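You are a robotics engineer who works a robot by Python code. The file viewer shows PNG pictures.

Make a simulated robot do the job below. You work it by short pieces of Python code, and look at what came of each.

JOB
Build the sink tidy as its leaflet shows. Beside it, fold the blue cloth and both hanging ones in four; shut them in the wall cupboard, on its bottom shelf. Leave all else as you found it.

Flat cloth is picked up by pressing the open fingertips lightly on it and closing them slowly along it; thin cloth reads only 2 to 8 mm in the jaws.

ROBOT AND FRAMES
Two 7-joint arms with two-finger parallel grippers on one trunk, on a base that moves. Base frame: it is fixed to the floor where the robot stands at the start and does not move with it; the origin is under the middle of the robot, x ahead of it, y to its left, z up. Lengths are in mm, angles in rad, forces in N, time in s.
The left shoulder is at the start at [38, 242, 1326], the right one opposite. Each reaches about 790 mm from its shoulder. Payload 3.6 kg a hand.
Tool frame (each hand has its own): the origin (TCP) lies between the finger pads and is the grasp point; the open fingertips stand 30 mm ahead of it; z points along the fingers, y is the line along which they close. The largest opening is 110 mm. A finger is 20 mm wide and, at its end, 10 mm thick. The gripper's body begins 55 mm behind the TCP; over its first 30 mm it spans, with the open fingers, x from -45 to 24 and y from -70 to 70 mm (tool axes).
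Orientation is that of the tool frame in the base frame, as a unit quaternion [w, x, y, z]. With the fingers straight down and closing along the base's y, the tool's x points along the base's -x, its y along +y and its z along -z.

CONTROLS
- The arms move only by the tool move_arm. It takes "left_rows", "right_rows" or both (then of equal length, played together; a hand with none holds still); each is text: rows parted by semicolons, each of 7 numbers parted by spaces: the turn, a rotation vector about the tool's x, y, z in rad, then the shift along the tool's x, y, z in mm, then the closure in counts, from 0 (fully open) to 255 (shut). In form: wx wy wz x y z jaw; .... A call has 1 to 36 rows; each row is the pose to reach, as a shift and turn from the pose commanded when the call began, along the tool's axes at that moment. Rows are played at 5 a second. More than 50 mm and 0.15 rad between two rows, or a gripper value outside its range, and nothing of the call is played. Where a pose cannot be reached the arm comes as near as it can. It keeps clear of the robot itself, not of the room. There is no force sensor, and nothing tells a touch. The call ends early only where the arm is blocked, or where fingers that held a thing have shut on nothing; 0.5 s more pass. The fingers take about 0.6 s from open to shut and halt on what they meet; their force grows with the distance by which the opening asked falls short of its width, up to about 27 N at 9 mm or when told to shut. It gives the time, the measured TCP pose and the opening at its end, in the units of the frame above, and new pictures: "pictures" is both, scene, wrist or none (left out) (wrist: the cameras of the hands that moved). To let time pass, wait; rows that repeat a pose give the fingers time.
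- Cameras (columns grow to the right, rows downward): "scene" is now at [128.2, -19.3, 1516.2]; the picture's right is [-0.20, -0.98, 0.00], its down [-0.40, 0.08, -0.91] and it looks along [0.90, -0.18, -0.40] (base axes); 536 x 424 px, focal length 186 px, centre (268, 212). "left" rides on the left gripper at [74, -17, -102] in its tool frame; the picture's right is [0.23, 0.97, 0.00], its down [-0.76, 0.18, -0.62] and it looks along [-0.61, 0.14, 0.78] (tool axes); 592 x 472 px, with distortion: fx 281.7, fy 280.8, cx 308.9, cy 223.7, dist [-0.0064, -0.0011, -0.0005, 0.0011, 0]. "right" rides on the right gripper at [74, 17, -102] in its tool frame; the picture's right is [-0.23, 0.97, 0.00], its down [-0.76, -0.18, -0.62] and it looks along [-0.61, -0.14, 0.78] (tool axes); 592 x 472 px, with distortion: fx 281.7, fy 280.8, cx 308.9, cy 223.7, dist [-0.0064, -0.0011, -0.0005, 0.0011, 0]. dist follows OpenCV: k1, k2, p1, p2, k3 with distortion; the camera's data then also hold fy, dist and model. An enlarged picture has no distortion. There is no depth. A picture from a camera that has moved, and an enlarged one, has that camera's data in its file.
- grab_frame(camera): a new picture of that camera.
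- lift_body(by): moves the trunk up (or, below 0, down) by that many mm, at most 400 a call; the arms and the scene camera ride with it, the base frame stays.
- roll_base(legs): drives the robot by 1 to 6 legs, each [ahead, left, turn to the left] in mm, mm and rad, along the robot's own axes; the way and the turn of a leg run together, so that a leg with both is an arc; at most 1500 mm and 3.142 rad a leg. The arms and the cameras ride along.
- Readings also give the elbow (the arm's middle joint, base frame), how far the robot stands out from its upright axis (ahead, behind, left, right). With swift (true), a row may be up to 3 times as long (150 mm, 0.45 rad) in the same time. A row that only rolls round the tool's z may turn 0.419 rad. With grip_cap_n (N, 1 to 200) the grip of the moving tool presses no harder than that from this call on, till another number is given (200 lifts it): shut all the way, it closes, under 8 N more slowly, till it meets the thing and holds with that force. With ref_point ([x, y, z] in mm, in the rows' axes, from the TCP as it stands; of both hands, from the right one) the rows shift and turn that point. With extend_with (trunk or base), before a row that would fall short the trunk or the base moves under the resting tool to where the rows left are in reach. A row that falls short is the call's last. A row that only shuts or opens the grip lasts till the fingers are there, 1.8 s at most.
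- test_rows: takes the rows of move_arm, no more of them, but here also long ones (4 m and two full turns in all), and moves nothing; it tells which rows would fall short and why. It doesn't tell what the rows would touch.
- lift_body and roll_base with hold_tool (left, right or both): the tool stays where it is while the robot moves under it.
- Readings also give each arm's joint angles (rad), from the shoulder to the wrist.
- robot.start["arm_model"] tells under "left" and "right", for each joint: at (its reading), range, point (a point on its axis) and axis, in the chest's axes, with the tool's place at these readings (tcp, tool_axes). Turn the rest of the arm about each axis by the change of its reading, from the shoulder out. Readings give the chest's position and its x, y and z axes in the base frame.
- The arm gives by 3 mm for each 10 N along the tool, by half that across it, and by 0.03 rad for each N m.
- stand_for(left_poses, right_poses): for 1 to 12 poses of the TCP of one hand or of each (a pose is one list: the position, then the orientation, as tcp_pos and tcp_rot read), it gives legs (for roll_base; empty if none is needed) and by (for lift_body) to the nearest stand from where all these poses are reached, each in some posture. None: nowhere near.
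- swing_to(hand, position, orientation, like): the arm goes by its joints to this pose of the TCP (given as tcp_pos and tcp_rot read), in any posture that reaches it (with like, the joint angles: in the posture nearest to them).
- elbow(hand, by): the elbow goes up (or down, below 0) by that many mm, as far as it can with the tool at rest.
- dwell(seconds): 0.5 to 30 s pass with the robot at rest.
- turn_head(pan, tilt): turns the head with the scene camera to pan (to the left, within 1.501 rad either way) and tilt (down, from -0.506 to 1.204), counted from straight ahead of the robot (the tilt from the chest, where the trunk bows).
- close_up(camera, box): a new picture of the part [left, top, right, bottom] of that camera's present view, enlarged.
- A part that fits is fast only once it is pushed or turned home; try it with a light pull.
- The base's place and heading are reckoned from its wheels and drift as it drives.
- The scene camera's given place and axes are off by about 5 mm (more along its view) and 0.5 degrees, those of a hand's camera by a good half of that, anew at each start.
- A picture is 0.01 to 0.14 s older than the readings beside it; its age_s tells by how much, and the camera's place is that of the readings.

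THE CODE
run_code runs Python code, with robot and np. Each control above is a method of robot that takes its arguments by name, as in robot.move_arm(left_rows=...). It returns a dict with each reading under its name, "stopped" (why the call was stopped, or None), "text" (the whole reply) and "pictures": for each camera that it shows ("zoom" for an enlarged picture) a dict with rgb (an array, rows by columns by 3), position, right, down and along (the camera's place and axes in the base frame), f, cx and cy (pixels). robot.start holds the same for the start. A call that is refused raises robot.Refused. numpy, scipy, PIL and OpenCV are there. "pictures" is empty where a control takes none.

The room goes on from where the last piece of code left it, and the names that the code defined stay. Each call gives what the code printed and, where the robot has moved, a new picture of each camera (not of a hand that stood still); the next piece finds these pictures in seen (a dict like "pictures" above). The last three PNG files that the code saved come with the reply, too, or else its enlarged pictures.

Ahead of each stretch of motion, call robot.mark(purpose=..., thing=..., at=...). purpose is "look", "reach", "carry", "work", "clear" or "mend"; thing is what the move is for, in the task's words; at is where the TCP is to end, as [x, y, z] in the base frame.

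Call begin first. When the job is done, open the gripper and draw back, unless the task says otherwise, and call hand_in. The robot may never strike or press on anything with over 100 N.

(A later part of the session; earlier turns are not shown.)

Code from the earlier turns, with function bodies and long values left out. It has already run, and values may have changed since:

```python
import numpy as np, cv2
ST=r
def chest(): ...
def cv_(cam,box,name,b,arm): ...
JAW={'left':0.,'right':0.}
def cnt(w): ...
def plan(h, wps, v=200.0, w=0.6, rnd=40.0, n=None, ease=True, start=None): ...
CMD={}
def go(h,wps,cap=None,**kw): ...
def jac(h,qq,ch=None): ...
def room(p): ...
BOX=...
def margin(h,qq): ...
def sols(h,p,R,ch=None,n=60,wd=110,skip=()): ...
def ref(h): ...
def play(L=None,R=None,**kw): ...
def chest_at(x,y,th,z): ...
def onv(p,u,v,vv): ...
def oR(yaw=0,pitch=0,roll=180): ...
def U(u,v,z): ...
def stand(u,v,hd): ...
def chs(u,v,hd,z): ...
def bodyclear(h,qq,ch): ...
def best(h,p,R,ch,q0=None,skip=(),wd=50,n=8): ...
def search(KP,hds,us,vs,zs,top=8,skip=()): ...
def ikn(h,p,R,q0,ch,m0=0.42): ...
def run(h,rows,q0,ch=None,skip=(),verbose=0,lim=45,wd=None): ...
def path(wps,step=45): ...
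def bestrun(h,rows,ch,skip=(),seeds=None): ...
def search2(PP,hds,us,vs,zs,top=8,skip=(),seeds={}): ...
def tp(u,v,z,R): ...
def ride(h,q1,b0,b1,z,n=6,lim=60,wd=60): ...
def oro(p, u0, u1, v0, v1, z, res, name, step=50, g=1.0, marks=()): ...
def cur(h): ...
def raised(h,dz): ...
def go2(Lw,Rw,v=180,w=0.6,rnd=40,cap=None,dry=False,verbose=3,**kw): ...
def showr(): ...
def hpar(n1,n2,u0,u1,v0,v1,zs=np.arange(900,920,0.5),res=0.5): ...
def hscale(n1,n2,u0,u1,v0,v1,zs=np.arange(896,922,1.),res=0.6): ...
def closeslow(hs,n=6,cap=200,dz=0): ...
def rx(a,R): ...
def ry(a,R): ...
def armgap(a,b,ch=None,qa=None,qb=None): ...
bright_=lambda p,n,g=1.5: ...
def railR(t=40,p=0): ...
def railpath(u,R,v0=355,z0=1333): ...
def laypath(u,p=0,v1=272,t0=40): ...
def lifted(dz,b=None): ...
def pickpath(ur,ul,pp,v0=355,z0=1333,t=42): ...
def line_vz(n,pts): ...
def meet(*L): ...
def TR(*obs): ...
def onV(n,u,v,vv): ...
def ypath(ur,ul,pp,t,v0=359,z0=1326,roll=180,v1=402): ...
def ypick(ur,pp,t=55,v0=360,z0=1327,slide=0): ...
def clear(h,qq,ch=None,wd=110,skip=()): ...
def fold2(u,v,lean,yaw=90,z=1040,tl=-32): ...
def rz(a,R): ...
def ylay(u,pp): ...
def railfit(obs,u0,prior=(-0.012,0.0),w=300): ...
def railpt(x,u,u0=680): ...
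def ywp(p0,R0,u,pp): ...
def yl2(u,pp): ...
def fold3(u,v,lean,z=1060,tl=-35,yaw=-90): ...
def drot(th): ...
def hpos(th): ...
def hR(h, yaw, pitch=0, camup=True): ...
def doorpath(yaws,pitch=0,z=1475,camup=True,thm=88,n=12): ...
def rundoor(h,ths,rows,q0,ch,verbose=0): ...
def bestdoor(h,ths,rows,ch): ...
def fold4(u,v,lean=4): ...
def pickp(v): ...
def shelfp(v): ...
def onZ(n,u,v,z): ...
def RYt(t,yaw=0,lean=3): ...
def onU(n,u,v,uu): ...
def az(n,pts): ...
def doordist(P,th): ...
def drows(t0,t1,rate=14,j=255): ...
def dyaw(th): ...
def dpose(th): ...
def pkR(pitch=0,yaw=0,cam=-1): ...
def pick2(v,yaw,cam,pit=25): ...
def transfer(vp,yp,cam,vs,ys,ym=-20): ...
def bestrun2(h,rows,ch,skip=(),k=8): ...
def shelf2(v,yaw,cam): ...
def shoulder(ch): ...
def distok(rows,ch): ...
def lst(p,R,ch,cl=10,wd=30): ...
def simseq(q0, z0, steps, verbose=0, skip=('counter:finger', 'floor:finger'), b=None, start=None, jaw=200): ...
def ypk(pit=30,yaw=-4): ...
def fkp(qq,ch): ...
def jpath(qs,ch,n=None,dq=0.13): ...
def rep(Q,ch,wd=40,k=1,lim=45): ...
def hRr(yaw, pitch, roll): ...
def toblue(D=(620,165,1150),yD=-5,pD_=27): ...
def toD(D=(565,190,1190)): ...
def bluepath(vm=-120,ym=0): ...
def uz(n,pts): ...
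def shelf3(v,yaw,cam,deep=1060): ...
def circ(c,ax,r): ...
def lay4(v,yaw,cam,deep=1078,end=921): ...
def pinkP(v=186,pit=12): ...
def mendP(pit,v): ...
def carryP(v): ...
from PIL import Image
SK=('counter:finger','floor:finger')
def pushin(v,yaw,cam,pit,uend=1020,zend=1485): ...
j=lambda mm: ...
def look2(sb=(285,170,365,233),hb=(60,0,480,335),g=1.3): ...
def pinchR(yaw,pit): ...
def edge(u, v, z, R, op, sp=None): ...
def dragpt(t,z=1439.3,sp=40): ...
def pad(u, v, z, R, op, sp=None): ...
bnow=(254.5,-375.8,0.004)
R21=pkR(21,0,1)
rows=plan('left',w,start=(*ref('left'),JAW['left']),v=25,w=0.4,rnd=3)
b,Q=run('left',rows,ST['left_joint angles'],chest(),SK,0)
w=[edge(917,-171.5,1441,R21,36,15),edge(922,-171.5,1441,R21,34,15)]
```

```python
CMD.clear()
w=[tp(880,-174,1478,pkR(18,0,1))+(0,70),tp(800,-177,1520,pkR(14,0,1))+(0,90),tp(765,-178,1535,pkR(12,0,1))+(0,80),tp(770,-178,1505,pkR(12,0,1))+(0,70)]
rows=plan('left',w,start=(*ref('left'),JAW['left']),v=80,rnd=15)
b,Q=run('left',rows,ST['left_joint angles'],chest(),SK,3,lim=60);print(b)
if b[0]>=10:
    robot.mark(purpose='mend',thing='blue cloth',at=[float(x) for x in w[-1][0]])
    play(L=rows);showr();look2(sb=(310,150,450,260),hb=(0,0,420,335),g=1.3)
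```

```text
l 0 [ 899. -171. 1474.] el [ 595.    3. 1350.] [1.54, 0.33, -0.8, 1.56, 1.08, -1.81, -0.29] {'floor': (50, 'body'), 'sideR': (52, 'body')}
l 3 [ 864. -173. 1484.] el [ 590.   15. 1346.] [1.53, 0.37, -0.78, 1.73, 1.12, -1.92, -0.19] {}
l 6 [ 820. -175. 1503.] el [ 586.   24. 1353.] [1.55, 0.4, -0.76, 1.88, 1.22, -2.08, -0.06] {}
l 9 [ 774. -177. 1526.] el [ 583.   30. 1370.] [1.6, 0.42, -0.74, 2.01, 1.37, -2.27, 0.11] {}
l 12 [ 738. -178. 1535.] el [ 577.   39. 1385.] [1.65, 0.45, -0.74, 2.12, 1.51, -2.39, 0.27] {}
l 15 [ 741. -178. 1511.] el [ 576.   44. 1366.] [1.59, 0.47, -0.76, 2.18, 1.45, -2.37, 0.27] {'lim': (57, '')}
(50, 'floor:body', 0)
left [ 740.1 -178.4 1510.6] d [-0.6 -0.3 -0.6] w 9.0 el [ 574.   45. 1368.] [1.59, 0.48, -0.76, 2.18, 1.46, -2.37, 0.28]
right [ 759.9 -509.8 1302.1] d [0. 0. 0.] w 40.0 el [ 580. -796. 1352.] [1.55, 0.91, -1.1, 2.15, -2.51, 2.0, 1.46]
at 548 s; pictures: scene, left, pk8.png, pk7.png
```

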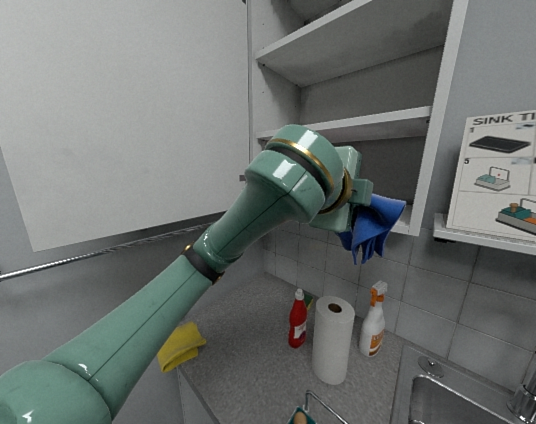

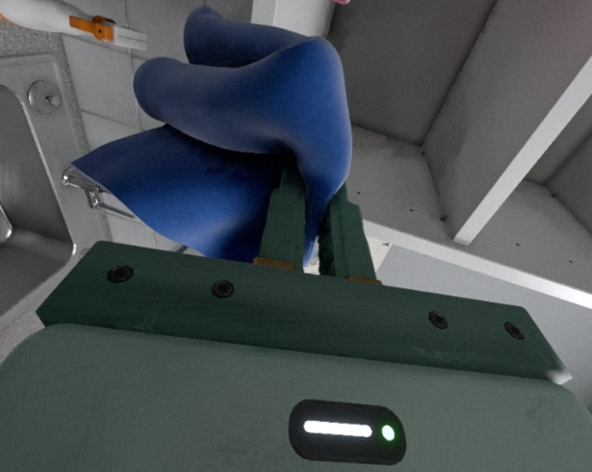

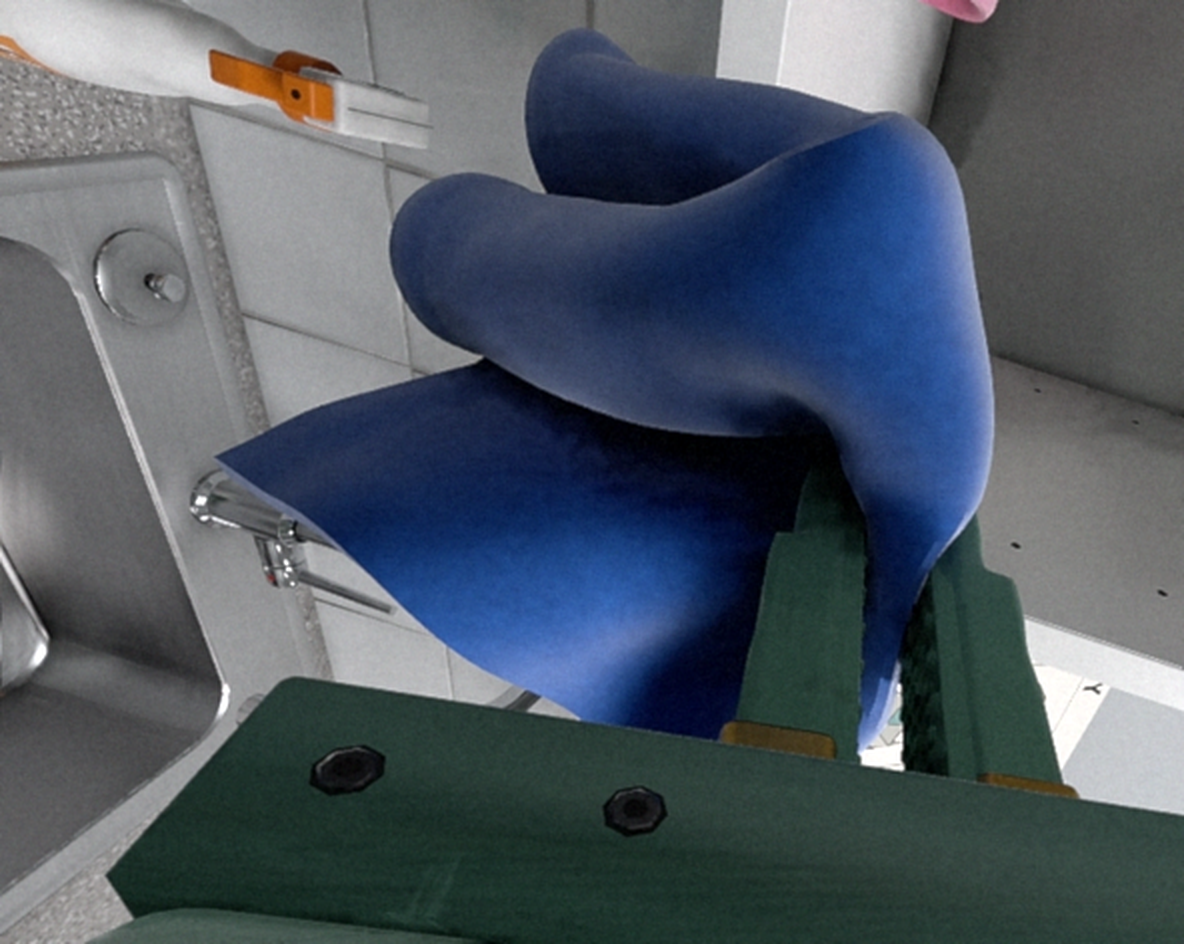

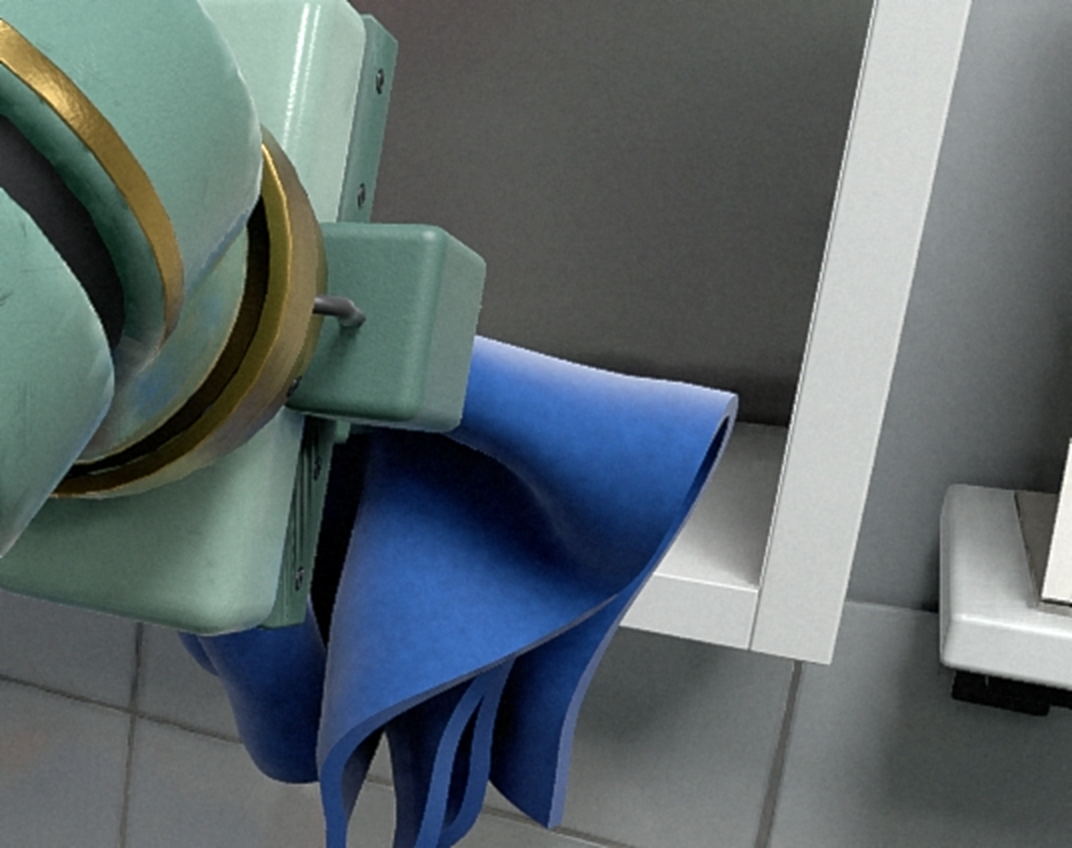

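```python
p=cv_('scene',(320,185,430,272),'pk7',10,None);Image.fromarray(np.clip(p['rgb']*1.5,0,255).astype(np.uint8)).resize((1072,848),Image.LANCZOS).save('pk7.png')
w=[tp(815,-178,1502,pkR(14,0,1))+(0,80),tp(885,-178,1503,pkR(20,0,1))+(0,70),tp(1015,-178,1488,pkR(27,0,1))+(0,60)]
rows=plan('left',w,start=(*ref('left'),JAW['left']),v=80,rnd=15)
b,Q=run('left',rows,ST['left_joint angles'],chest(),SK,4,lim=60);print(b)
```

```text
l 0 [ 745. -178. 1511.] el [ 576.   43. 1365.] [1.58, 0.47, -0.76, 2.17, 1.43, -2.35, 0.25] {}
l 4 [ 802. -178. 1510.] el [ 585.   25. 1357.] [1.56, 0.4, -0.75, 1.94, 1.26, -2.15, 0.01] {}
l 8 [ 857. -178. 1513.] el [ 594.    4. 1369.] [1.6, 0.33, -0.76, 1.67, 1.19, -1.99, -0.18] {}
l 12 [ 905. -178. 1509.] el [ 600.  -17. 1380.] [1.63, 0.26, -0.78, 1.43, 1.11, -1.83, -0.35] {'ceil': (50, 'body'), 'sideR': (42, 'body')}
l 16 [ 953. -178. 1505.] el [ 604.  -44. 1399.] [1.7, 0.17, -0.8, 1.13, 1.05, -1.64, -0.52] {'floor': (31, 'body'), 'ceil': (48, 'body'), 'sideR': (39, 'body')}
l 20 [ 988. -178. 1502.] el [ 605.  -76. 1422.] [1.77, 0.07, -0.82, 0.82, 1.02, -1.47, -0.69] {'floor': (29, 'body'), 'ceil': (39, 'wrist'), 'sideR': (39, 'body')}
(29, 'floor:body', 17)
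at 550 s; pictures: pk7.png
```

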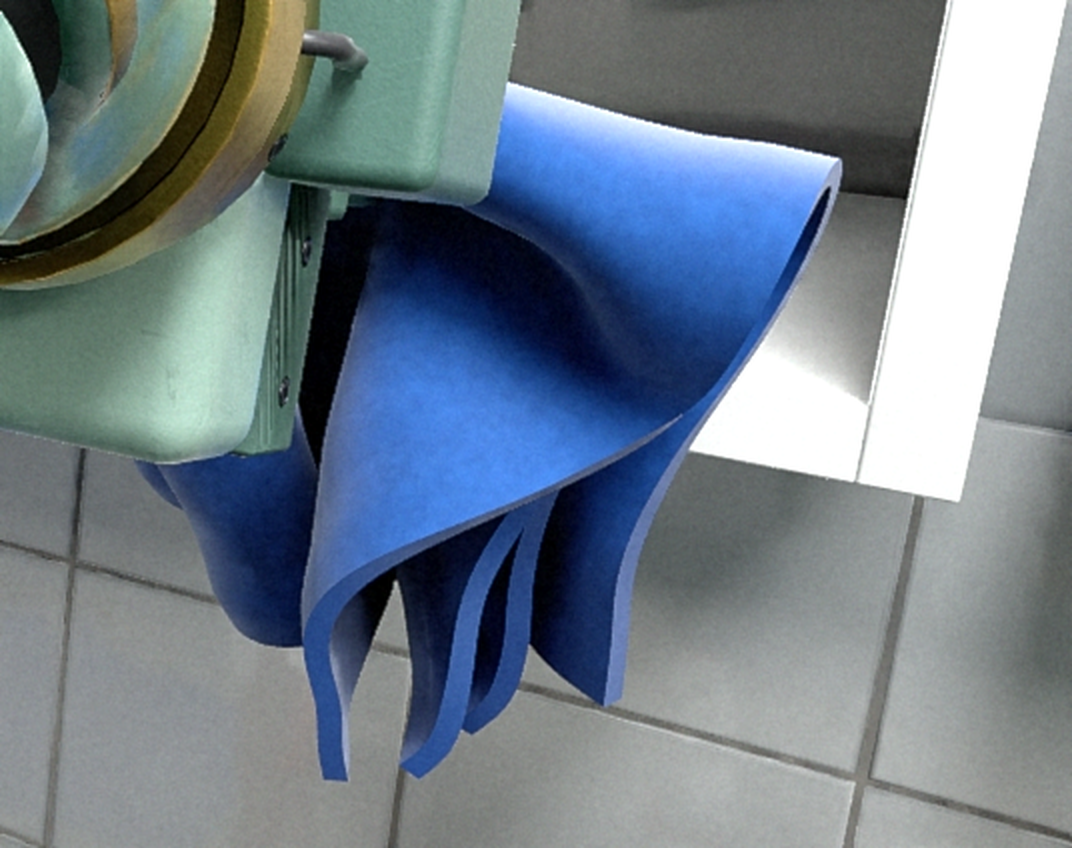

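```python
robot.mark(purpose='carry',thing='blue cloth',at=[float(x) for x in w[-1][0]])
play(L=rows);showr();look2(sb=(335,175,415,238),hb=(0,0,420,335),g=1.8)
```

```text
left [ 987.9 -178.5 1502.9] d [-0.4 -0.5  1.3] w 9.0 el [ 604.  -75. 1423.] [1.77, 0.08, -0.82, 0.83, 1.02, -1.47, -0.68]
right [ 760.  -509.5 1302.1] d [0. 0. 0.] w 40.0 el [ 580. -796. 1352.] [1.55, 0.91, -1.1, 2.15, -2.51, 2.0, 1.46]
at 555 s; pictures: scene, left, pk8.png, pk7.png
```

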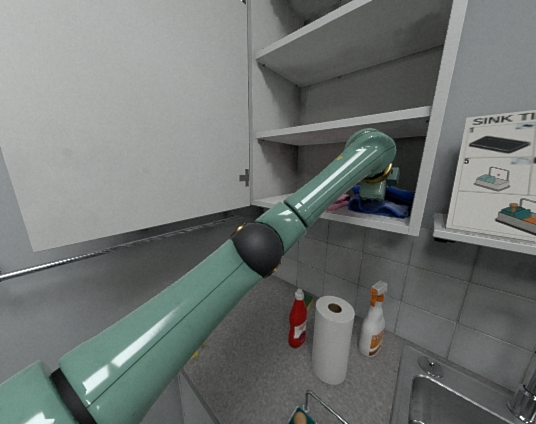

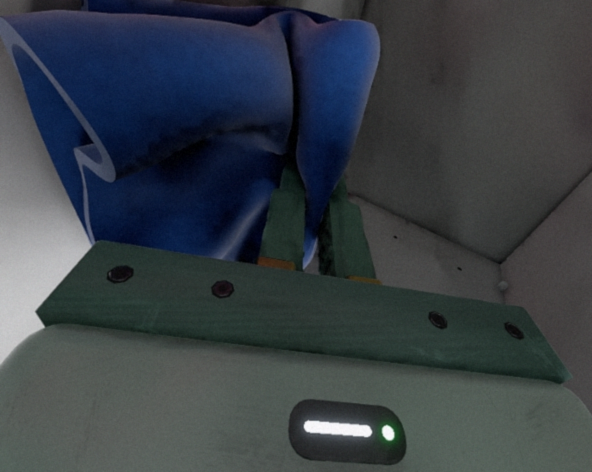

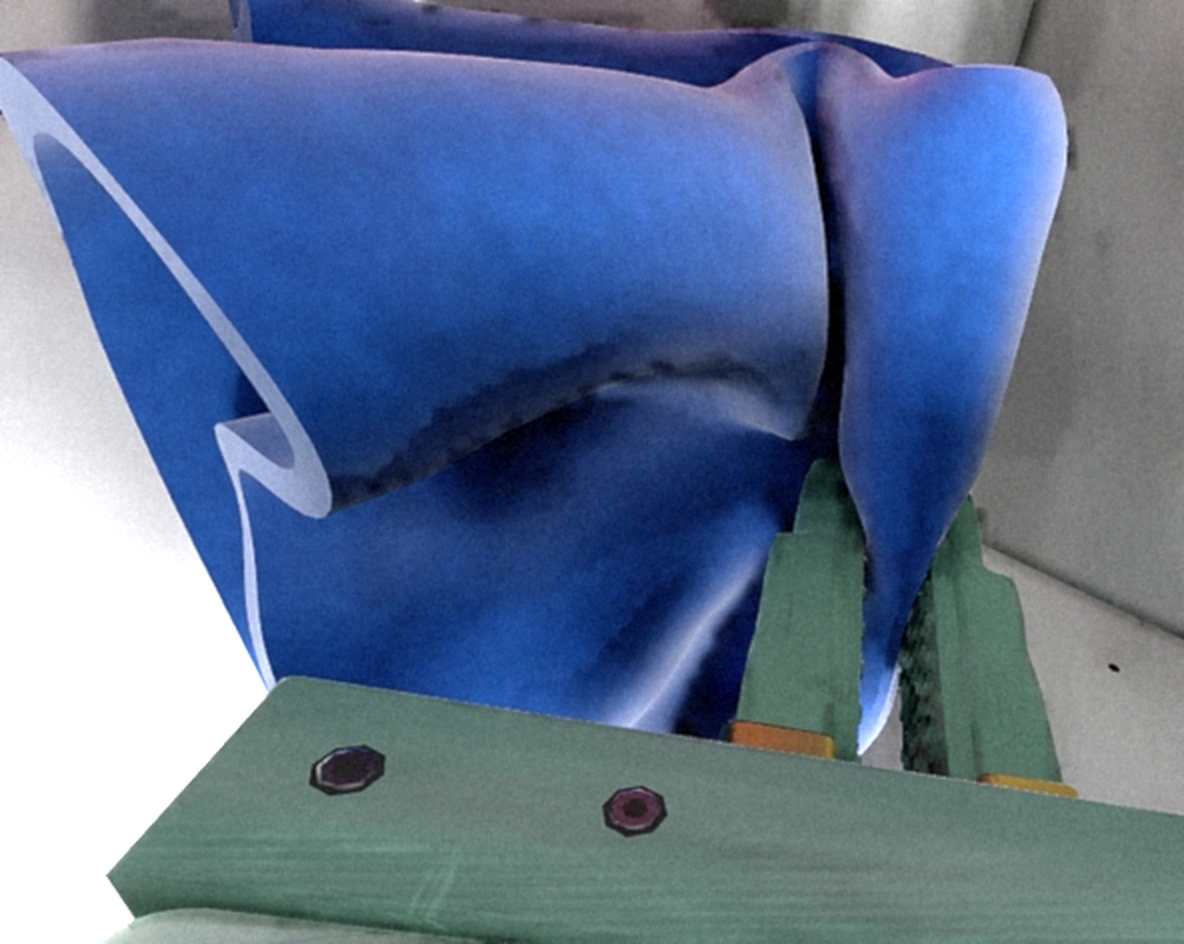

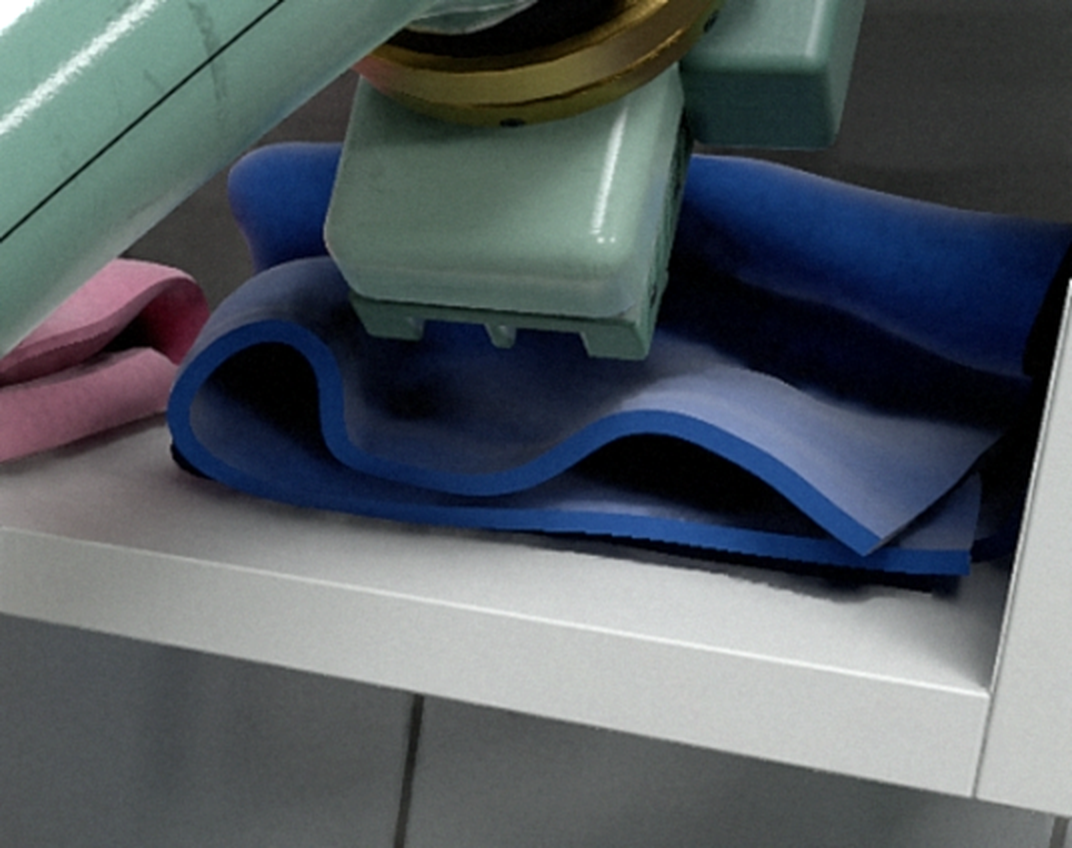

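```python
print('2nd corner',onZ('pk7',968,573,1440),'top corner',onZ('pk7',865,553,1444),'3rd',onZ('pk7',930,590,1436.5),'under tube',onZ('pk8',238,20,1445),'top tube',onZ('pk8',5,60,1450))
Rr=pkR(27,0,1)
wr=[tp(1015,-178,1491,Rr)+(26,40),tp(985,-178,1499,Rr)+(26,45),tp(880,-178,1503,Rr)+(26,80)]
rows=plan('left',wr,start=(*ref('left'),JAW['left']),v=60)
b,Q=run('left',rows,ST['left_joint angles'],chest(),SK,0);print(b)
robot.mark(purpose='clear',thing='blue cloth',at=[float(x) for x in wr[-1][0]])
play(L=rows);showr();look2(sb=(335,175,415,238),hb=(60,0,480,335),g=1.8)
```

```text
2nd corner [ 947.1 -254.9 1440. ] top corner [ 932.7 -240.4 1444. ] 3rd [ 944.2 -250.1 1436.5] under tube [ 940.6 -116.9 1445. ] top tube [ 921.7 -120.  1450. ]
(30, 'floor:body', 0)
left [ 852.7 -178.3 1516.9] d [-0.6 -0.2  0.3] w 26.0 el [ 595.   -5. 1387.] [1.66, 0.3, -0.74, 1.59, 1.36, -2.13, -0.14]
right [ 759.9 -509.8 1302. ] d [0. 0. 0.] w 40.0 el [ 580. -796. 1352.] [1.55, 0.91, -1.1, 2.15, -2.51, 2.0, 1.46]
at 558 s; pictures: scene, left, pk8.png, pk7.png
```

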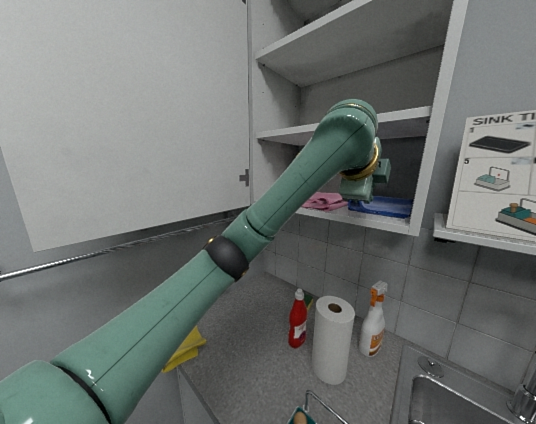

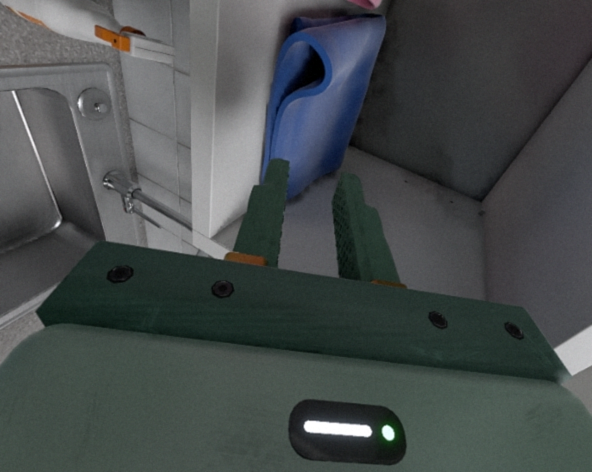

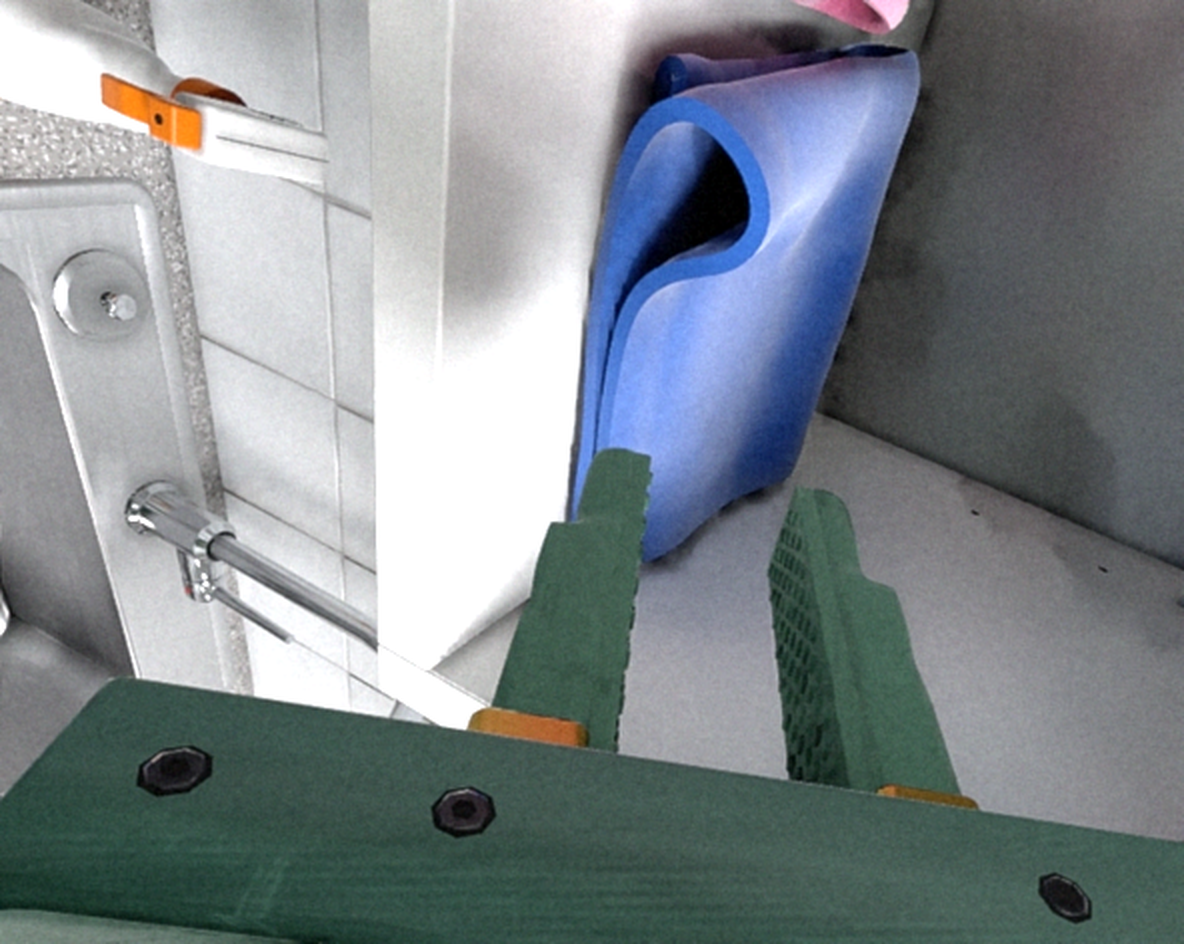

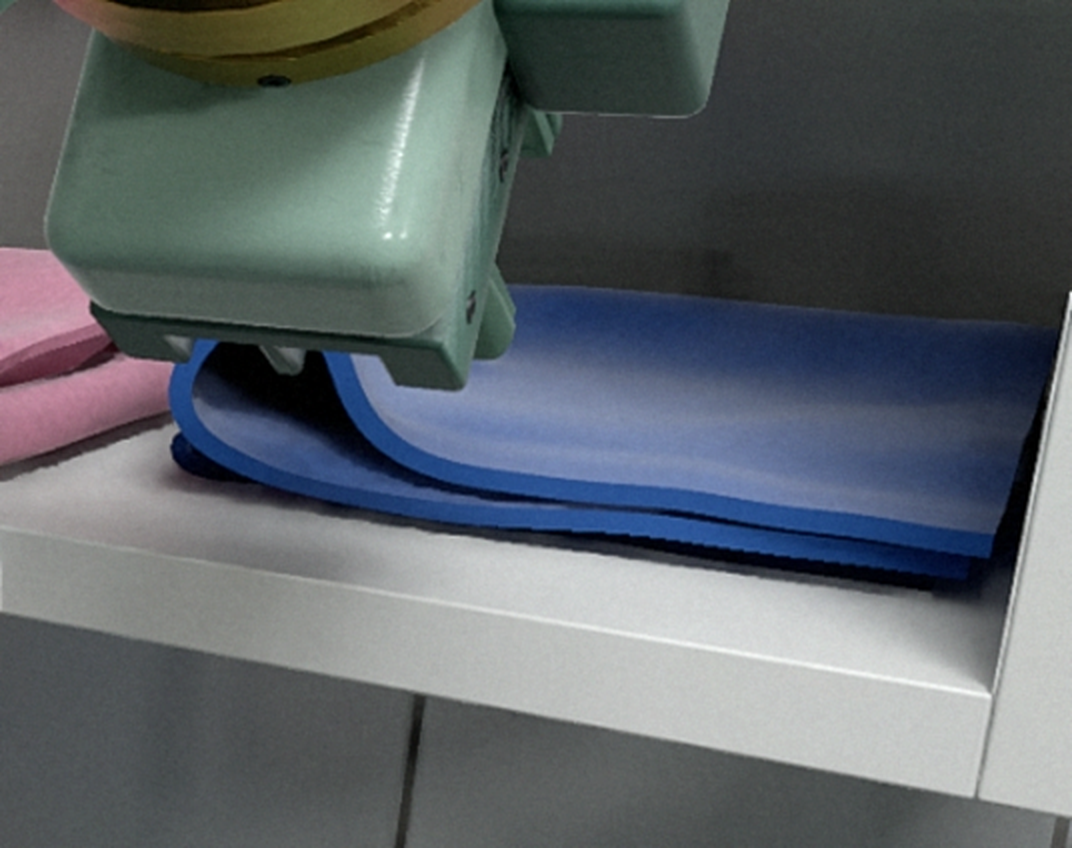

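```python
for n,(a,b_,z) in dict(spineL=(117,98,925),spineR=(146,237,920),farL=(258,44,920),farL2=(277,68,912),farR=(312,122,925),underR=(278,150,912)).items(): print(n,onZ('pk1',2*a,2*b_,z))
print('blue: top corner',onZ('pk7',990,555,1444),'2nd',onZ('pk7',968,577,1440),'under tube',TR(('pk7',178,455),('pk8',668,75)),'top tube',TR(('pk7',175,395),('pk8',685,103)),'spine L',onZ('pk8',915,55,1465))
```

```text
spineL [564.7 420.4 925. ]
spineR [531.9 266.5 920. ]
farL [691.5 382.6 920. ]
farL2 [692.4 345.9 912. ]
farR [676.1 251.  925. ]
underR [645.2 260.4 912. ]
blue: top corner [ 946.3 -257.2 1444. ] 2nd [ 943.6 -254.8 1440. ] under tube (array([ 945.8, -116.8, 1441.1]), array([0.1, 0.1])) top tube (array([ 927.2, -119.7, 1456.8]), array([0.8, 0.8])) spine L [1060.1  -99.5 1465. ]
at 558 s; pictures: none, as the robot has not moved
```

```python
for z in(1350,1310):
    ch=chest_at(*bnow,z);print('Z',z)
    for nm,(p,R) in dict(pick10=tp(570,340,917,pkR(10,-8,-1)),pick22=tp(570,340,917,pkR(22,-8,-1)),entry=tp(815,95,1502,pkR(12,8,-1)),end=tp(1012,121,1488,pkR(26,4,-1))).items():
        print(nm);lst(p,R,ch,cl=8)
```

```text
Z 1350
pick10
pick22
entry
   [1.19, 0.65, -0.03, 1.89, 1.22, -1.96, 2.43] el [ 522.  102. 1272.] 45 door:fore self 257
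   [1.22, 0.32, 0.22, 1.89, 1.08, -2.19, 2.25] el [ 573.   25. 1263.] 55 door:body self 216
   [1.43, -0.14, 0.61, 1.89, 0.65, -2.26, 1.74] el [ 614. -104. 1313.] 55 door:body self 167
end
Z 1310
pick10
pick22
entry
   [1.36, 0.4, 0.13, 1.82, 1.17, -2.24, 2.35] el [ 579.   45. 1260.] 55 door:body self 230
   [1.56, -0.12, 0.59, 1.82, 0.63, -2.31, 1.79] el [ 622.  -98. 1309.] 55 door:body self 170
end
at 558 s; pictures: none, as the robot has not moved
```

```python
def lst2(p,R,ch,wd=30,n=100,top=6):
    o=sols('left',p,R,ch,n=n,wd=wd,skip=SK)
    o.sort(key=lambda x:-min(x[1],(margin('left',x[0])-0.05)*200))
    for qq,c,k in o[:top]: print('  ',np.round(qq,2).tolist(),'el',room(jac('left',qq,ch)[0][3]).round(),c,k,'self',round(bodyclear('left',qq,ch)),'m',round(margin('left',qq),2))
for z in(1350,1300,1250):
    ch=chest_at(*bnow,z);print('Z',z)
    for nm,(p,R) in dict(pick15=tp(570,340,917,pkR(15,-2,-1)),pick28=tp(570,340,917,pkR(28,-2,-1)),end=tp(1008,121,1488,pkR(24,6,-1))).items():
        print(nm);lst2(p,R,ch,top=4)
```

```text
Z 1350
pick15
   [0.07, 0.64, 0.99, 0.58, 2.19, -1.51, 0.09] el [ 304.   99. 1113.] 23 wall:fore self 239 m 0.54
   [0.46, 0.6, 1.95, 0.58, 1.22, -1.94, 0.14] el [ 370.   99. 1123.] 23 wall:fore self 233 m 0.54
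   [0.61, 1.08, -2.37, 0.58, -0.95, -1.64, -0.47] el [ 348.  163. 1197.] 23 wall:fore self 299 m 0.2
   [0.01, 1.08, -0.79, 0.58, 0.26, 1.28, 1.95] el [ 291.  158. 1183.] 23 wall:fore self 299 m 0.54
pick28
   [0.01, 1.31, -1.0, 0.91, -2.12, -0.96, -0.61] el [ 286.  188. 1245.] 23 wall:fore self 329 m 0.74
   [0.86, 1.29, -2.31, 0.91, 0.99, 1.21, 1.79] el [ 338.  192. 1262.] 23 wall:fore self 328 m 0.26
   [-0.2, 1.26, -0.63, 0.91, -2.38, -0.9, -0.54] el [ 271.  183. 1235.] 23 wall:fore self 325 m 0.49
   [0.81, 1.3, -2.22, 0.91, -1.53, -1.19, -0.68] el [ 334.  192. 1261.] 23 wall:fore self 329 m 0.35
end
   [2.06, -0.0, 1.68, 0.57, 1.63, 1.09, -2.58] el [ 582.  -52. 1480.] 23 floor:body self 164 m 0.4
   [1.88, 0.5, -0.99, 0.57, -2.38, 1.14, -1.88] el [ 560.   48. 1437.] 23 floor:body self 222 m 0.48
   [1.75, 0.3, -0.07, 0.57, 0.69, -1.35, 1.72] el [ 585.   11. 1416.] 23 floor:body self 208 m 0.54
   [2.17, 0.51, -2.09, 0.57, -1.35, 0.81, -1.77] el [ 539.   47. 1486.] 23 floor:body self 214 m 0.48
Z 1300
pick15
   [-0.4, 0.86, 0.42, 0.96, -0.71, 1.06, 2.47] el [ 225.  132. 1114.] 23 wall:fore self 279 m 0.53
   [-0.29, 0.74, 0.64, 0.96, 2.64, -1.17, 0.09] el [ 235.  110. 1085.] 23 wall:fore self 256 m 0.22
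   [0.15, 1.38, -1.3, 0.96, -1.64, -1.31, -0.68] el [ 297.  195. 1213.] 23 wall:fore self 335 m 0.92
   [0.47, 0.48, 1.74, 0.96, 1.53, -2.12, 0.5] el [ 391.   71. 1053.] 23 wall:fore self 203 m 0.74
pick28
   [0.16, 0.47, 1.27, 1.15, 1.68, -1.77, 0.66] el [ 327.   62. 1035.] 23 wall:fore self 199 m 0.87
   [-0.4, 1.51, -0.66, 1.15, 0.68, 0.95, 1.93] el [ 285.  203. 1255.] 23 wall:fore self 344 m 0.75
   [0.95, 0.56, 2.12, 1.15, 2.13, 2.32, 1.74] el [ 477.   97. 1126.] 23 wall:fore self 238 m 0.45
   [0.52, 1.53, -1.66, 1.15, 0.77, 1.0, 1.88] el [ 298.  205. 1260.] 23 wall:fore self 344 m 0.91
end
Z 1250
pick15
   [0.23, 1.57, -1.42, 1.19, 0.85, 1.34, 1.65] el [ 303.  207. 1221.] 23 wall:fore self 346 m 0.99
   [1.11, 0.68, 2.3, 1.19, 0.87, -2.69, 0.46] el [ 486.  125. 1108.] 23 wall:fore self 264 m 0.18
   [0.88, 1.58, -2.07, 1.19, 0.85, 1.34, 1.65] el [ 303.  207. 1221.] 23 wall:fore self 346 m 0.5
   [-0.11, 0.55, 1.08, 1.19, 2.17, -1.48, 0.53] el [265.  74. 998.] 23 wall:fore self 218 m 0.69
pick28
   [0.66, 1.7, -1.7, 1.33, -1.9, -0.95, -0.72] el [ 286.  206. 1257.] 23 wall:fore self 347 m 0.86
   [1.22, 0.62, 2.14, 1.33, 0.57, -2.51, 0.33] el [ 513.  115. 1127.] 23 wall:fore self 260 m 0.35
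   [-0.9, 1.06, 0.64, 1.33, -0.57, 0.73, 2.81] el [ 195.  165. 1155.] 23 wall:fore self 314 m 0.19
   [0.2, 0.46, 1.32, 1.33, 1.73, -1.94, 0.88] el [339.  62. 983.] 23 wall:fore self 198 m 0.86
end
at 558 s; pictures: none, as the robot has not moved
```

```python
BOX['bottle']=([870,-35,900],[950,42,1136]);BOX['roll']=([842,-184,900],[960,-66,1142])
ch=chest();q0=np.array(ST['left_joint angles'])
def jl(qa,qb,n=14): return [qa+(qb-qa)*t for t in np.linspace(0,1,n)]
# Cartesian variant
for mid in(0,1):
    if mid==0: w=[tp(815,-160,1470,pkR(22,0,1))+(40,),tp(750,-60,1300,hRr(5,25,150)),tp(660,130,1100,hRr(5,25,220)),tp(560,290,990,pkR(24,0,-1)),tp(500,338,940,pkR(22,-2,-1))]
    else: w=[tp(815,-160,1470,pkR(22,0,1))+(40,),tp(760,-40,1280,hRr(20,35,160)),tp(650,150,1080,hRr(20,40,230)),tp(560,290,980,pkR(30,8,-1)),tp(500,338,940,pkR(22,-2,-1))]
    rows=plan('left',w,start=(*ref('left'),JAW['left']),v=200,w=0.7)
    b,Q=run('left',rows,q0,ch,SK,3,lim=50);print(b,np.abs(np.diff(Q,axis=0)).max().round(2))
```

```text
l 0 [ 845. -176. 1512.] el [ 594.    1. 1382.] [1.64, 0.32, -0.75, 1.64, 1.37, -2.15, -0.11] {}
l 3 [ 779. -147. 1459.] el [ 566.   59. 1332.] [1.46, 0.52, -0.73, 2.09, 1.44, -2.27, 0.26] {}
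l 6 [ 754. -110. 1394.] el [ 529.   96. 1280.] [1.24, 0.67, -0.67, 2.29, 1.37, -2.23, 0.68] {'lim': (35, '')}
l 9 [ 729.  -72. 1329.] el [ 471.  127. 1232.] [0.94, 0.81, -0.55, 2.44, 1.23, -2.1, 1.0] {'lim': (6, '')}
l 10 [ 720.  -56. 1307.] el [ 442.  139. 1219.] [0.81, 0.88, -0.48, 2.47, 1.16, -2.0, 1.07] {'lim': (-2, '')}
l 11 [ 710.  -36. 1285.] el [ 409.  149. 1208.] [0.64, 0.93, -0.37, 2.47, 1.09, -1.85, 1.1] {'lim': (-2, ''), 'reach': (-99, '')}
l 12 [ 700.  -15. 1262.] el [ 367.  164. 1209.] [0.44, 1.03, -0.25, 2.47, 1.0, -1.64, 1.14] {'lim': (-2, ''), 'reach': (-99, '')}
l 13 [ 690.    7. 1240.] el [ 322.  181. 1230.] [0.2, 1.16, -0.13, 2.47, 0.87, -1.39, 1.25] {'lim': (-2, ''), 'reach': (-99, '')}
l 14 [ 680.   29. 1217.] el [ 285.  192. 1258.] [-0.14, 1.27, 0.07, 2.47, 0.72, -1.17, 1.42] {'lim': (-2, ''), 'reach': (-99, '')}
l 15 [ 670.   50. 1194.] el [ 251.  182. 1241.] [-0.41, 1.19, 0.28, 2.46, 0.64, -1.07, 1.45] {'lim': (0, '')}
l 16 [ 659.   72. 1171.] el [ 222.  165. 1218.] [-0.52, 1.07, 0.38, 2.42, 0.63, -0.95, 1.41] {'lim': (9, '')}
l 18 [ 639.  115. 1126.] el [ 180.  138. 1198.] [-0.66, 0.91, 0.48, 2.29, 0.67, -0.69, 1.35] {'lim': (36, '')}
l 21 [ 593.  192. 1069.] el [ 149.  142. 1238.] [-0.94, 0.94, 0.6, 2.0, 1.14, -0.2, 1.06] {'lim': (32, '')}
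l 24 [ 543.  273. 1014.] el [ 151.   97. 1166.] [-0.67, 0.71, 0.67, 1.58, 2.22, -0.69, 0.36] {}
l 27 [479. 334. 957.] el [ 196.   91. 1133.] [-0.42, 0.66, 0.79, 1.03, 2.45, -1.23, 0.21] {'wall': (31, 'fore')}
l 28 [472. 339. 951.] el [ 204.   93. 1131.] [-0.38, 0.66, 0.82, 0.96, 2.45, -1.29, 0.19] {'wall': (25, 'fore')}
(-99, 'reach:', 11) 0.66
l 0 [ 845. -176. 1512.] el [ 594.    1. 1382.] [1.64, 0.32, -0.75, 1.64, 1.37, -2.15, -0.11] {}
l 3 [ 782. -149. 1464.] el [ 570.   53. 1339.] [1.49, 0.5, -0.75, 2.06, 1.45, -2.3, 0.28] {}
l 6 [ 768. -117. 1411.] el [ 551.   77. 1310.] [1.38, 0.6, -0.78, 2.18, 1.46, -2.41, 0.8] {}
l 9 [ 754.  -86. 1358.] el [ 524.  106. 1295.] [1.3, 0.72, -0.84, 2.27, 1.49, -2.44, 1.29] {'lim': (39, '')}
l 12 [ 738.  -52. 1305.] el [ 491.  129. 1272.] [1.16, 0.83, -0.82, 2.31, 1.48, -2.41, 1.68] {'lim': (30, '')}
l 15 [ 707.    5. 1242.] el [ 406.  172. 1254.] [0.83, 1.08, -0.67, 2.41, 1.23, -2.06, 1.87] {'lim': (10, '')}
l 16 [ 694.   26. 1220.] el [ 370.  186. 1263.] [0.69, 1.2, -0.62, 2.43, 1.13, -1.87, 1.94] {'lim': (7, '')}
l 17 [ 682.   47. 1198.] el [ 338.  197. 1283.] [0.54, 1.32, -0.58, 2.43, 1.02, -1.67, 2.04] {'lim': (6, '')}
l 18 [ 670.   69. 1176.] el [ 312.  204. 1314.] [0.4, 1.46, -0.56, 2.42, 0.89, -1.46, 2.17] {'lim': (8, '')}
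l 21 [ 633.  133. 1109.] el [ 283.  205. 1384.] [0.3, 1.73, -0.84, 2.3, 0.44, -0.94, 2.74] {'door': (16, 'fore'), 'lim': (32, '')}
l 22 [ 618.  158. 1088.] el [ 271.  203. 1388.] [0.43, 1.76, -1.09, 2.23, 0.22, -0.78, 2.94] {'door': (25, 'fore'), 'lim': (3, '')}
l 23 [ 600.  185. 1068.] el [ 230.  199. 1358.] [1.25, 1.79, -1.91, 2.14, 0.08, -0.57, 2.91] {'lim': (9, '')}
l 24 [ 582.  213. 1048.] el [ 192.  186. 1321.] [1.74, 1.91, -2.35, 2.02, 0.05, -0.36, 2.78] {'lim': (32, '')}
l 25 [ 564.  241. 1028.] el [ 172.  173. 1295.] [1.92, 2.0, -2.5, 1.88, -0.03, -0.14, 2.74] {'lim': (3, '')}
l 27 [523. 295. 988.] el [ 247.  202. 1336.] [1.33, 1.69, -2.42, 1.53, 1.14, 0.75, 1.57] {'lim': (19, '')}
l 30 [472. 339. 951.] el [ 307.  196. 1270.] [0.65, 1.36, -2.26, 0.96, 0.99, 1.53, 1.58] {'wall': (25, 'fore')}
(3, 'lim:', 22) 1.4
at 558 s; pictures: none, as the robot has not moved
```

```python
pb,Rb=tp(835,-172,1490,pkR(20,0,1))
qa,e=ikn('left',pb,Rb,q0,ch);print(np.round(qa,2))
pp,Rp=tp(505,336,945,pkR(22,-2,-1))
cands=[x for x in sols('left',pp,Rp,ch,n=200,wd=50,skip=SK) if x[0][5]<0 and x[0][4]>0 and x[0][2]>0.5 and margin('left',x[0])>0.4]
for qb,c,k in sorted(cands,key=lambda x:x[0][2]):
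    Q=jl(qa,qb,25);worst=min(min((v[0],k_+':'+v[1],i) for k_,v in clear('left',x,ch,50,()).items()) for i,x in enumerate(Q))
    P=np.array([fkp(x,ch)[0] for x in Q]);d=(pp-pb)/np.linalg.norm(pp-pb);dev=np.linalg.norm(np.cross(P-pb,d),axis=1).max()
    print(np.round(qb,2).tolist(),room(jac('left',qb,ch)[0][3]).round(),worst,'dev',dev.round(),'minz',P[:,2].min().round(),'self',min(round(bodyclear('left',x,ch)) for x in Q))
```

```text
[ 1.6  0.4 -0.8  1.9  1.4 -2.2  0. ]
[-0.22, 0.55, 1.06, 1.0, 2.16, -1.49, 0.36] [ 232.   73. 1105.] (-9, 'floor:finger', 4) dev 187.0 minz 956.0 self 158
[0.19, 0.46, 1.6, 1.0, 1.68, -2.03, 0.52] [ 325.   61. 1089.] (-37, 'door:fore', 11) dev 188.0 minz 956.0 self 158
at 558 s; pictures: none, as the robot has not moved
```

```python
import time
t0=time.time();rg=np.random.default_rng(1)
def evalpath(qs,wps,wd=10,early=-5):
    rows=path(wps,40);qq=np.array(qs,float);b=(999,'');Q=[qq];mx=0
    for i,(p,R,_) in enumerate(rows[1:]):
        qn,e=ikn('left',p,R,qq,ch);mx=max(mx,np.abs(qn-qq).max());qq=qn;Q.append(qq)
        c=clear('left',qq,ch,wd,SK);c['lim']=(round((margin('left',qq)-0.05)*200),'');c['reach']=(-99 if e>0.01 else round((qq[3]-0.4)*200),'')
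        k=min(c,key=lambda k:c[k][0])
        if c[k][0]<b[0] and i>1: b=(c[k][0],k+':'+c[k][1],i)
        if b[0]<early or mx>0.5: return (-99,b,mx),None
    return (b[0],b,round(mx,2)),Q
pk=tp(570,338,917,pkR(22,-2,-1))
starts=[x[0] for x in sols('left',*pk,ch,n=150,wd=10,skip=SK) if margin('left',x[0])>0.45 and x[1]>15]
for s in starts: print(np.round(s,2).tolist(),room(jac('left',s,ch)[0][3]).round())
base=[pk,tp(610,325,965,pkR(20,0,-1)),tp(690,270,1080,pkR(15,5,-1)),tp(780,160,1250,pkR(10,10,-1)),tp(805,85,1400,pkR(8,10,-1)),tp(812,92,1502,pkR(12,8,-1)),tp(885,106,1503,pkR(19,7,-1)),tp(1006,121,1488,pkR(24,6,-1))]
for s in starts:
    r,Q=evalpath(s,base,early=-60);print(np.round(s,2).tolist(),r,None if Q is None else np.round(Q[-1],2).tolist())
print(time.time()-t0)
```

```text
[0.05, 1.23, -1.05, 0.78, 0.52, 1.12, 1.93] [ 289.  179. 1224.]
[0.57, 1.24, -1.98, 0.78, 0.93, 1.32, 1.76] [ 327.  183. 1236.]
[-0.09, 1.19, -0.77, 0.78, -2.22, -1.07, -0.56] [ 278.  175. 1216.]
[-0.14, 0.7, 0.65, 0.79, 2.38, -1.22, 0.12] [ 263.  105. 1124.]
[-0.01, 0.6, 0.93, 0.79, 2.07, -1.4, 0.23] [ 286.   88. 1107.]
[-0.25, 1.06, -0.24, 0.78, -0.13, 1.0, 2.22] [ 257.  159. 1192.]
[0.35, 1.25, -1.6, 0.78, 0.78, 1.23, 1.82] [ 311.  183. 1233.]
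[0.55, 0.54, 1.94, 0.78, 1.07, -1.99, 0.23] [ 397.   86. 1125.]
[0.35, 0.5, 1.59, 0.78, 1.43, -1.84, 0.3] [ 363.   75. 1105.]
[-0.23, 0.83, 0.34, 0.78, -0.94, 1.07, 2.51] [ 250.  126. 1149.]
[0.33, 1.25, -1.55, 0.78, -1.71, -1.22, -0.64] [ 309.  183. 1232.]
[0.07, 0.56, 1.09, 0.78, -2.12, 1.51, 2.53] [ 304.   82. 1102.]
[-0.12, 1.18, -0.7, 0.78, 0.29, 1.05, 2.03] [ 274.  173. 1214.]
[0.18, 0.52, 1.29, 0.78, 1.72, -1.65, 0.3] [ 327.   76. 1099.]
[0.05, 1.23, -1.05, 0.78, 0.52, 1.12, 1.93] (-99, (-99, 'reach:', 16), np.float64(0.2328717346421807)) None
[0.57, 1.24, -1.98, 0.78, 0.93, 1.32, 1.76] (-99, (4, 'lim:', 11), np.float64(1.0646911954686975)) None
[-0.09, 1.19, -0.77, 0.78, -2.22, -1.07, -0.56] (-99, (-99, 'reach:', 20), np.float64(0.5300600704902393)) None
[-0.14, 0.7, 0.65, 0.79, 2.38, -1.22, 0.12] (-99, (63, 'wall:fore', 2), np.float64(0.7119491834170908)) None
[-0.01, 0.6, 0.93, 0.79, 2.07, -1.4, 0.23] (23, (23, 'floor:body', 25), np.float64(0.34)) [1.73, 0.35, -0.24, 0.6, 0.83, -1.33, 1.78]
[-0.25, 1.06, -0.24, 0.78, -0.13, 1.0, 2.22] (14, (14, 'door:fore', 19), np.float64(0.34)) [1.76, 0.42, -0.5, 0.6, 1.03, -1.28, 1.83]
[0.35, 1.25, -1.6, 0.78, 0.78, 1.23, 1.82] (-99, (-1, 'door:fore', 11), np.float64(0.804485680798537)) None
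[0.55, 0.54, 1.94, 0.78, 1.07, -1.99, 0.23] (-4, (-4, 'lim:', 19), np.float64(0.35)) [2.17, 0.03, 2.12, 0.6, -1.38, -0.93, 1.05]
[0.35, 0.5, 1.59, 0.78, 1.43, -1.84, 0.3] (23, (23, 'floor:body', 25), np.float64(0.34)) [1.72, 0.26, 0.07, 0.6, 0.59, -1.37, 1.69]
[-0.23, 0.83, 0.34, 0.78, -0.94, 1.07, 2.51] (15, (15, 'door:fore', 19), np.float64(0.34)) [1.76, 0.42, -0.49, 0.6, 1.02, -1.28, 1.83]
[0.33, 1.25, -1.55, 0.78, -1.71, -1.22, -0.64] (-99, (-14, 'door:fore', 12), np.float64(0.7467850849720049)) None
[0.07, 0.56, 1.09, 0.78, -2.12, 1.51, 2.53] (-99, (-99, 'reach:', 6), np.float64(0.17772160964002615)) None
[-0.12, 1.18, -0.7, 0.78, 0.29, 1.05, 2.03] (-99, (-99, 'reach:', 16), np.float64(0.2611568175791146)) None
[0.18, 0.52, 1.29, 0.78, 1.72, -1.65, 0.3] (23, (23, 'floor:body', 25), np.float64(0.34)) [1.72, 0.26, 0.08, 0.6, 0.58, -1.37, 1.68]
1.2261252403259277
at 558 s; pictures: none, as the robot has not moved
```

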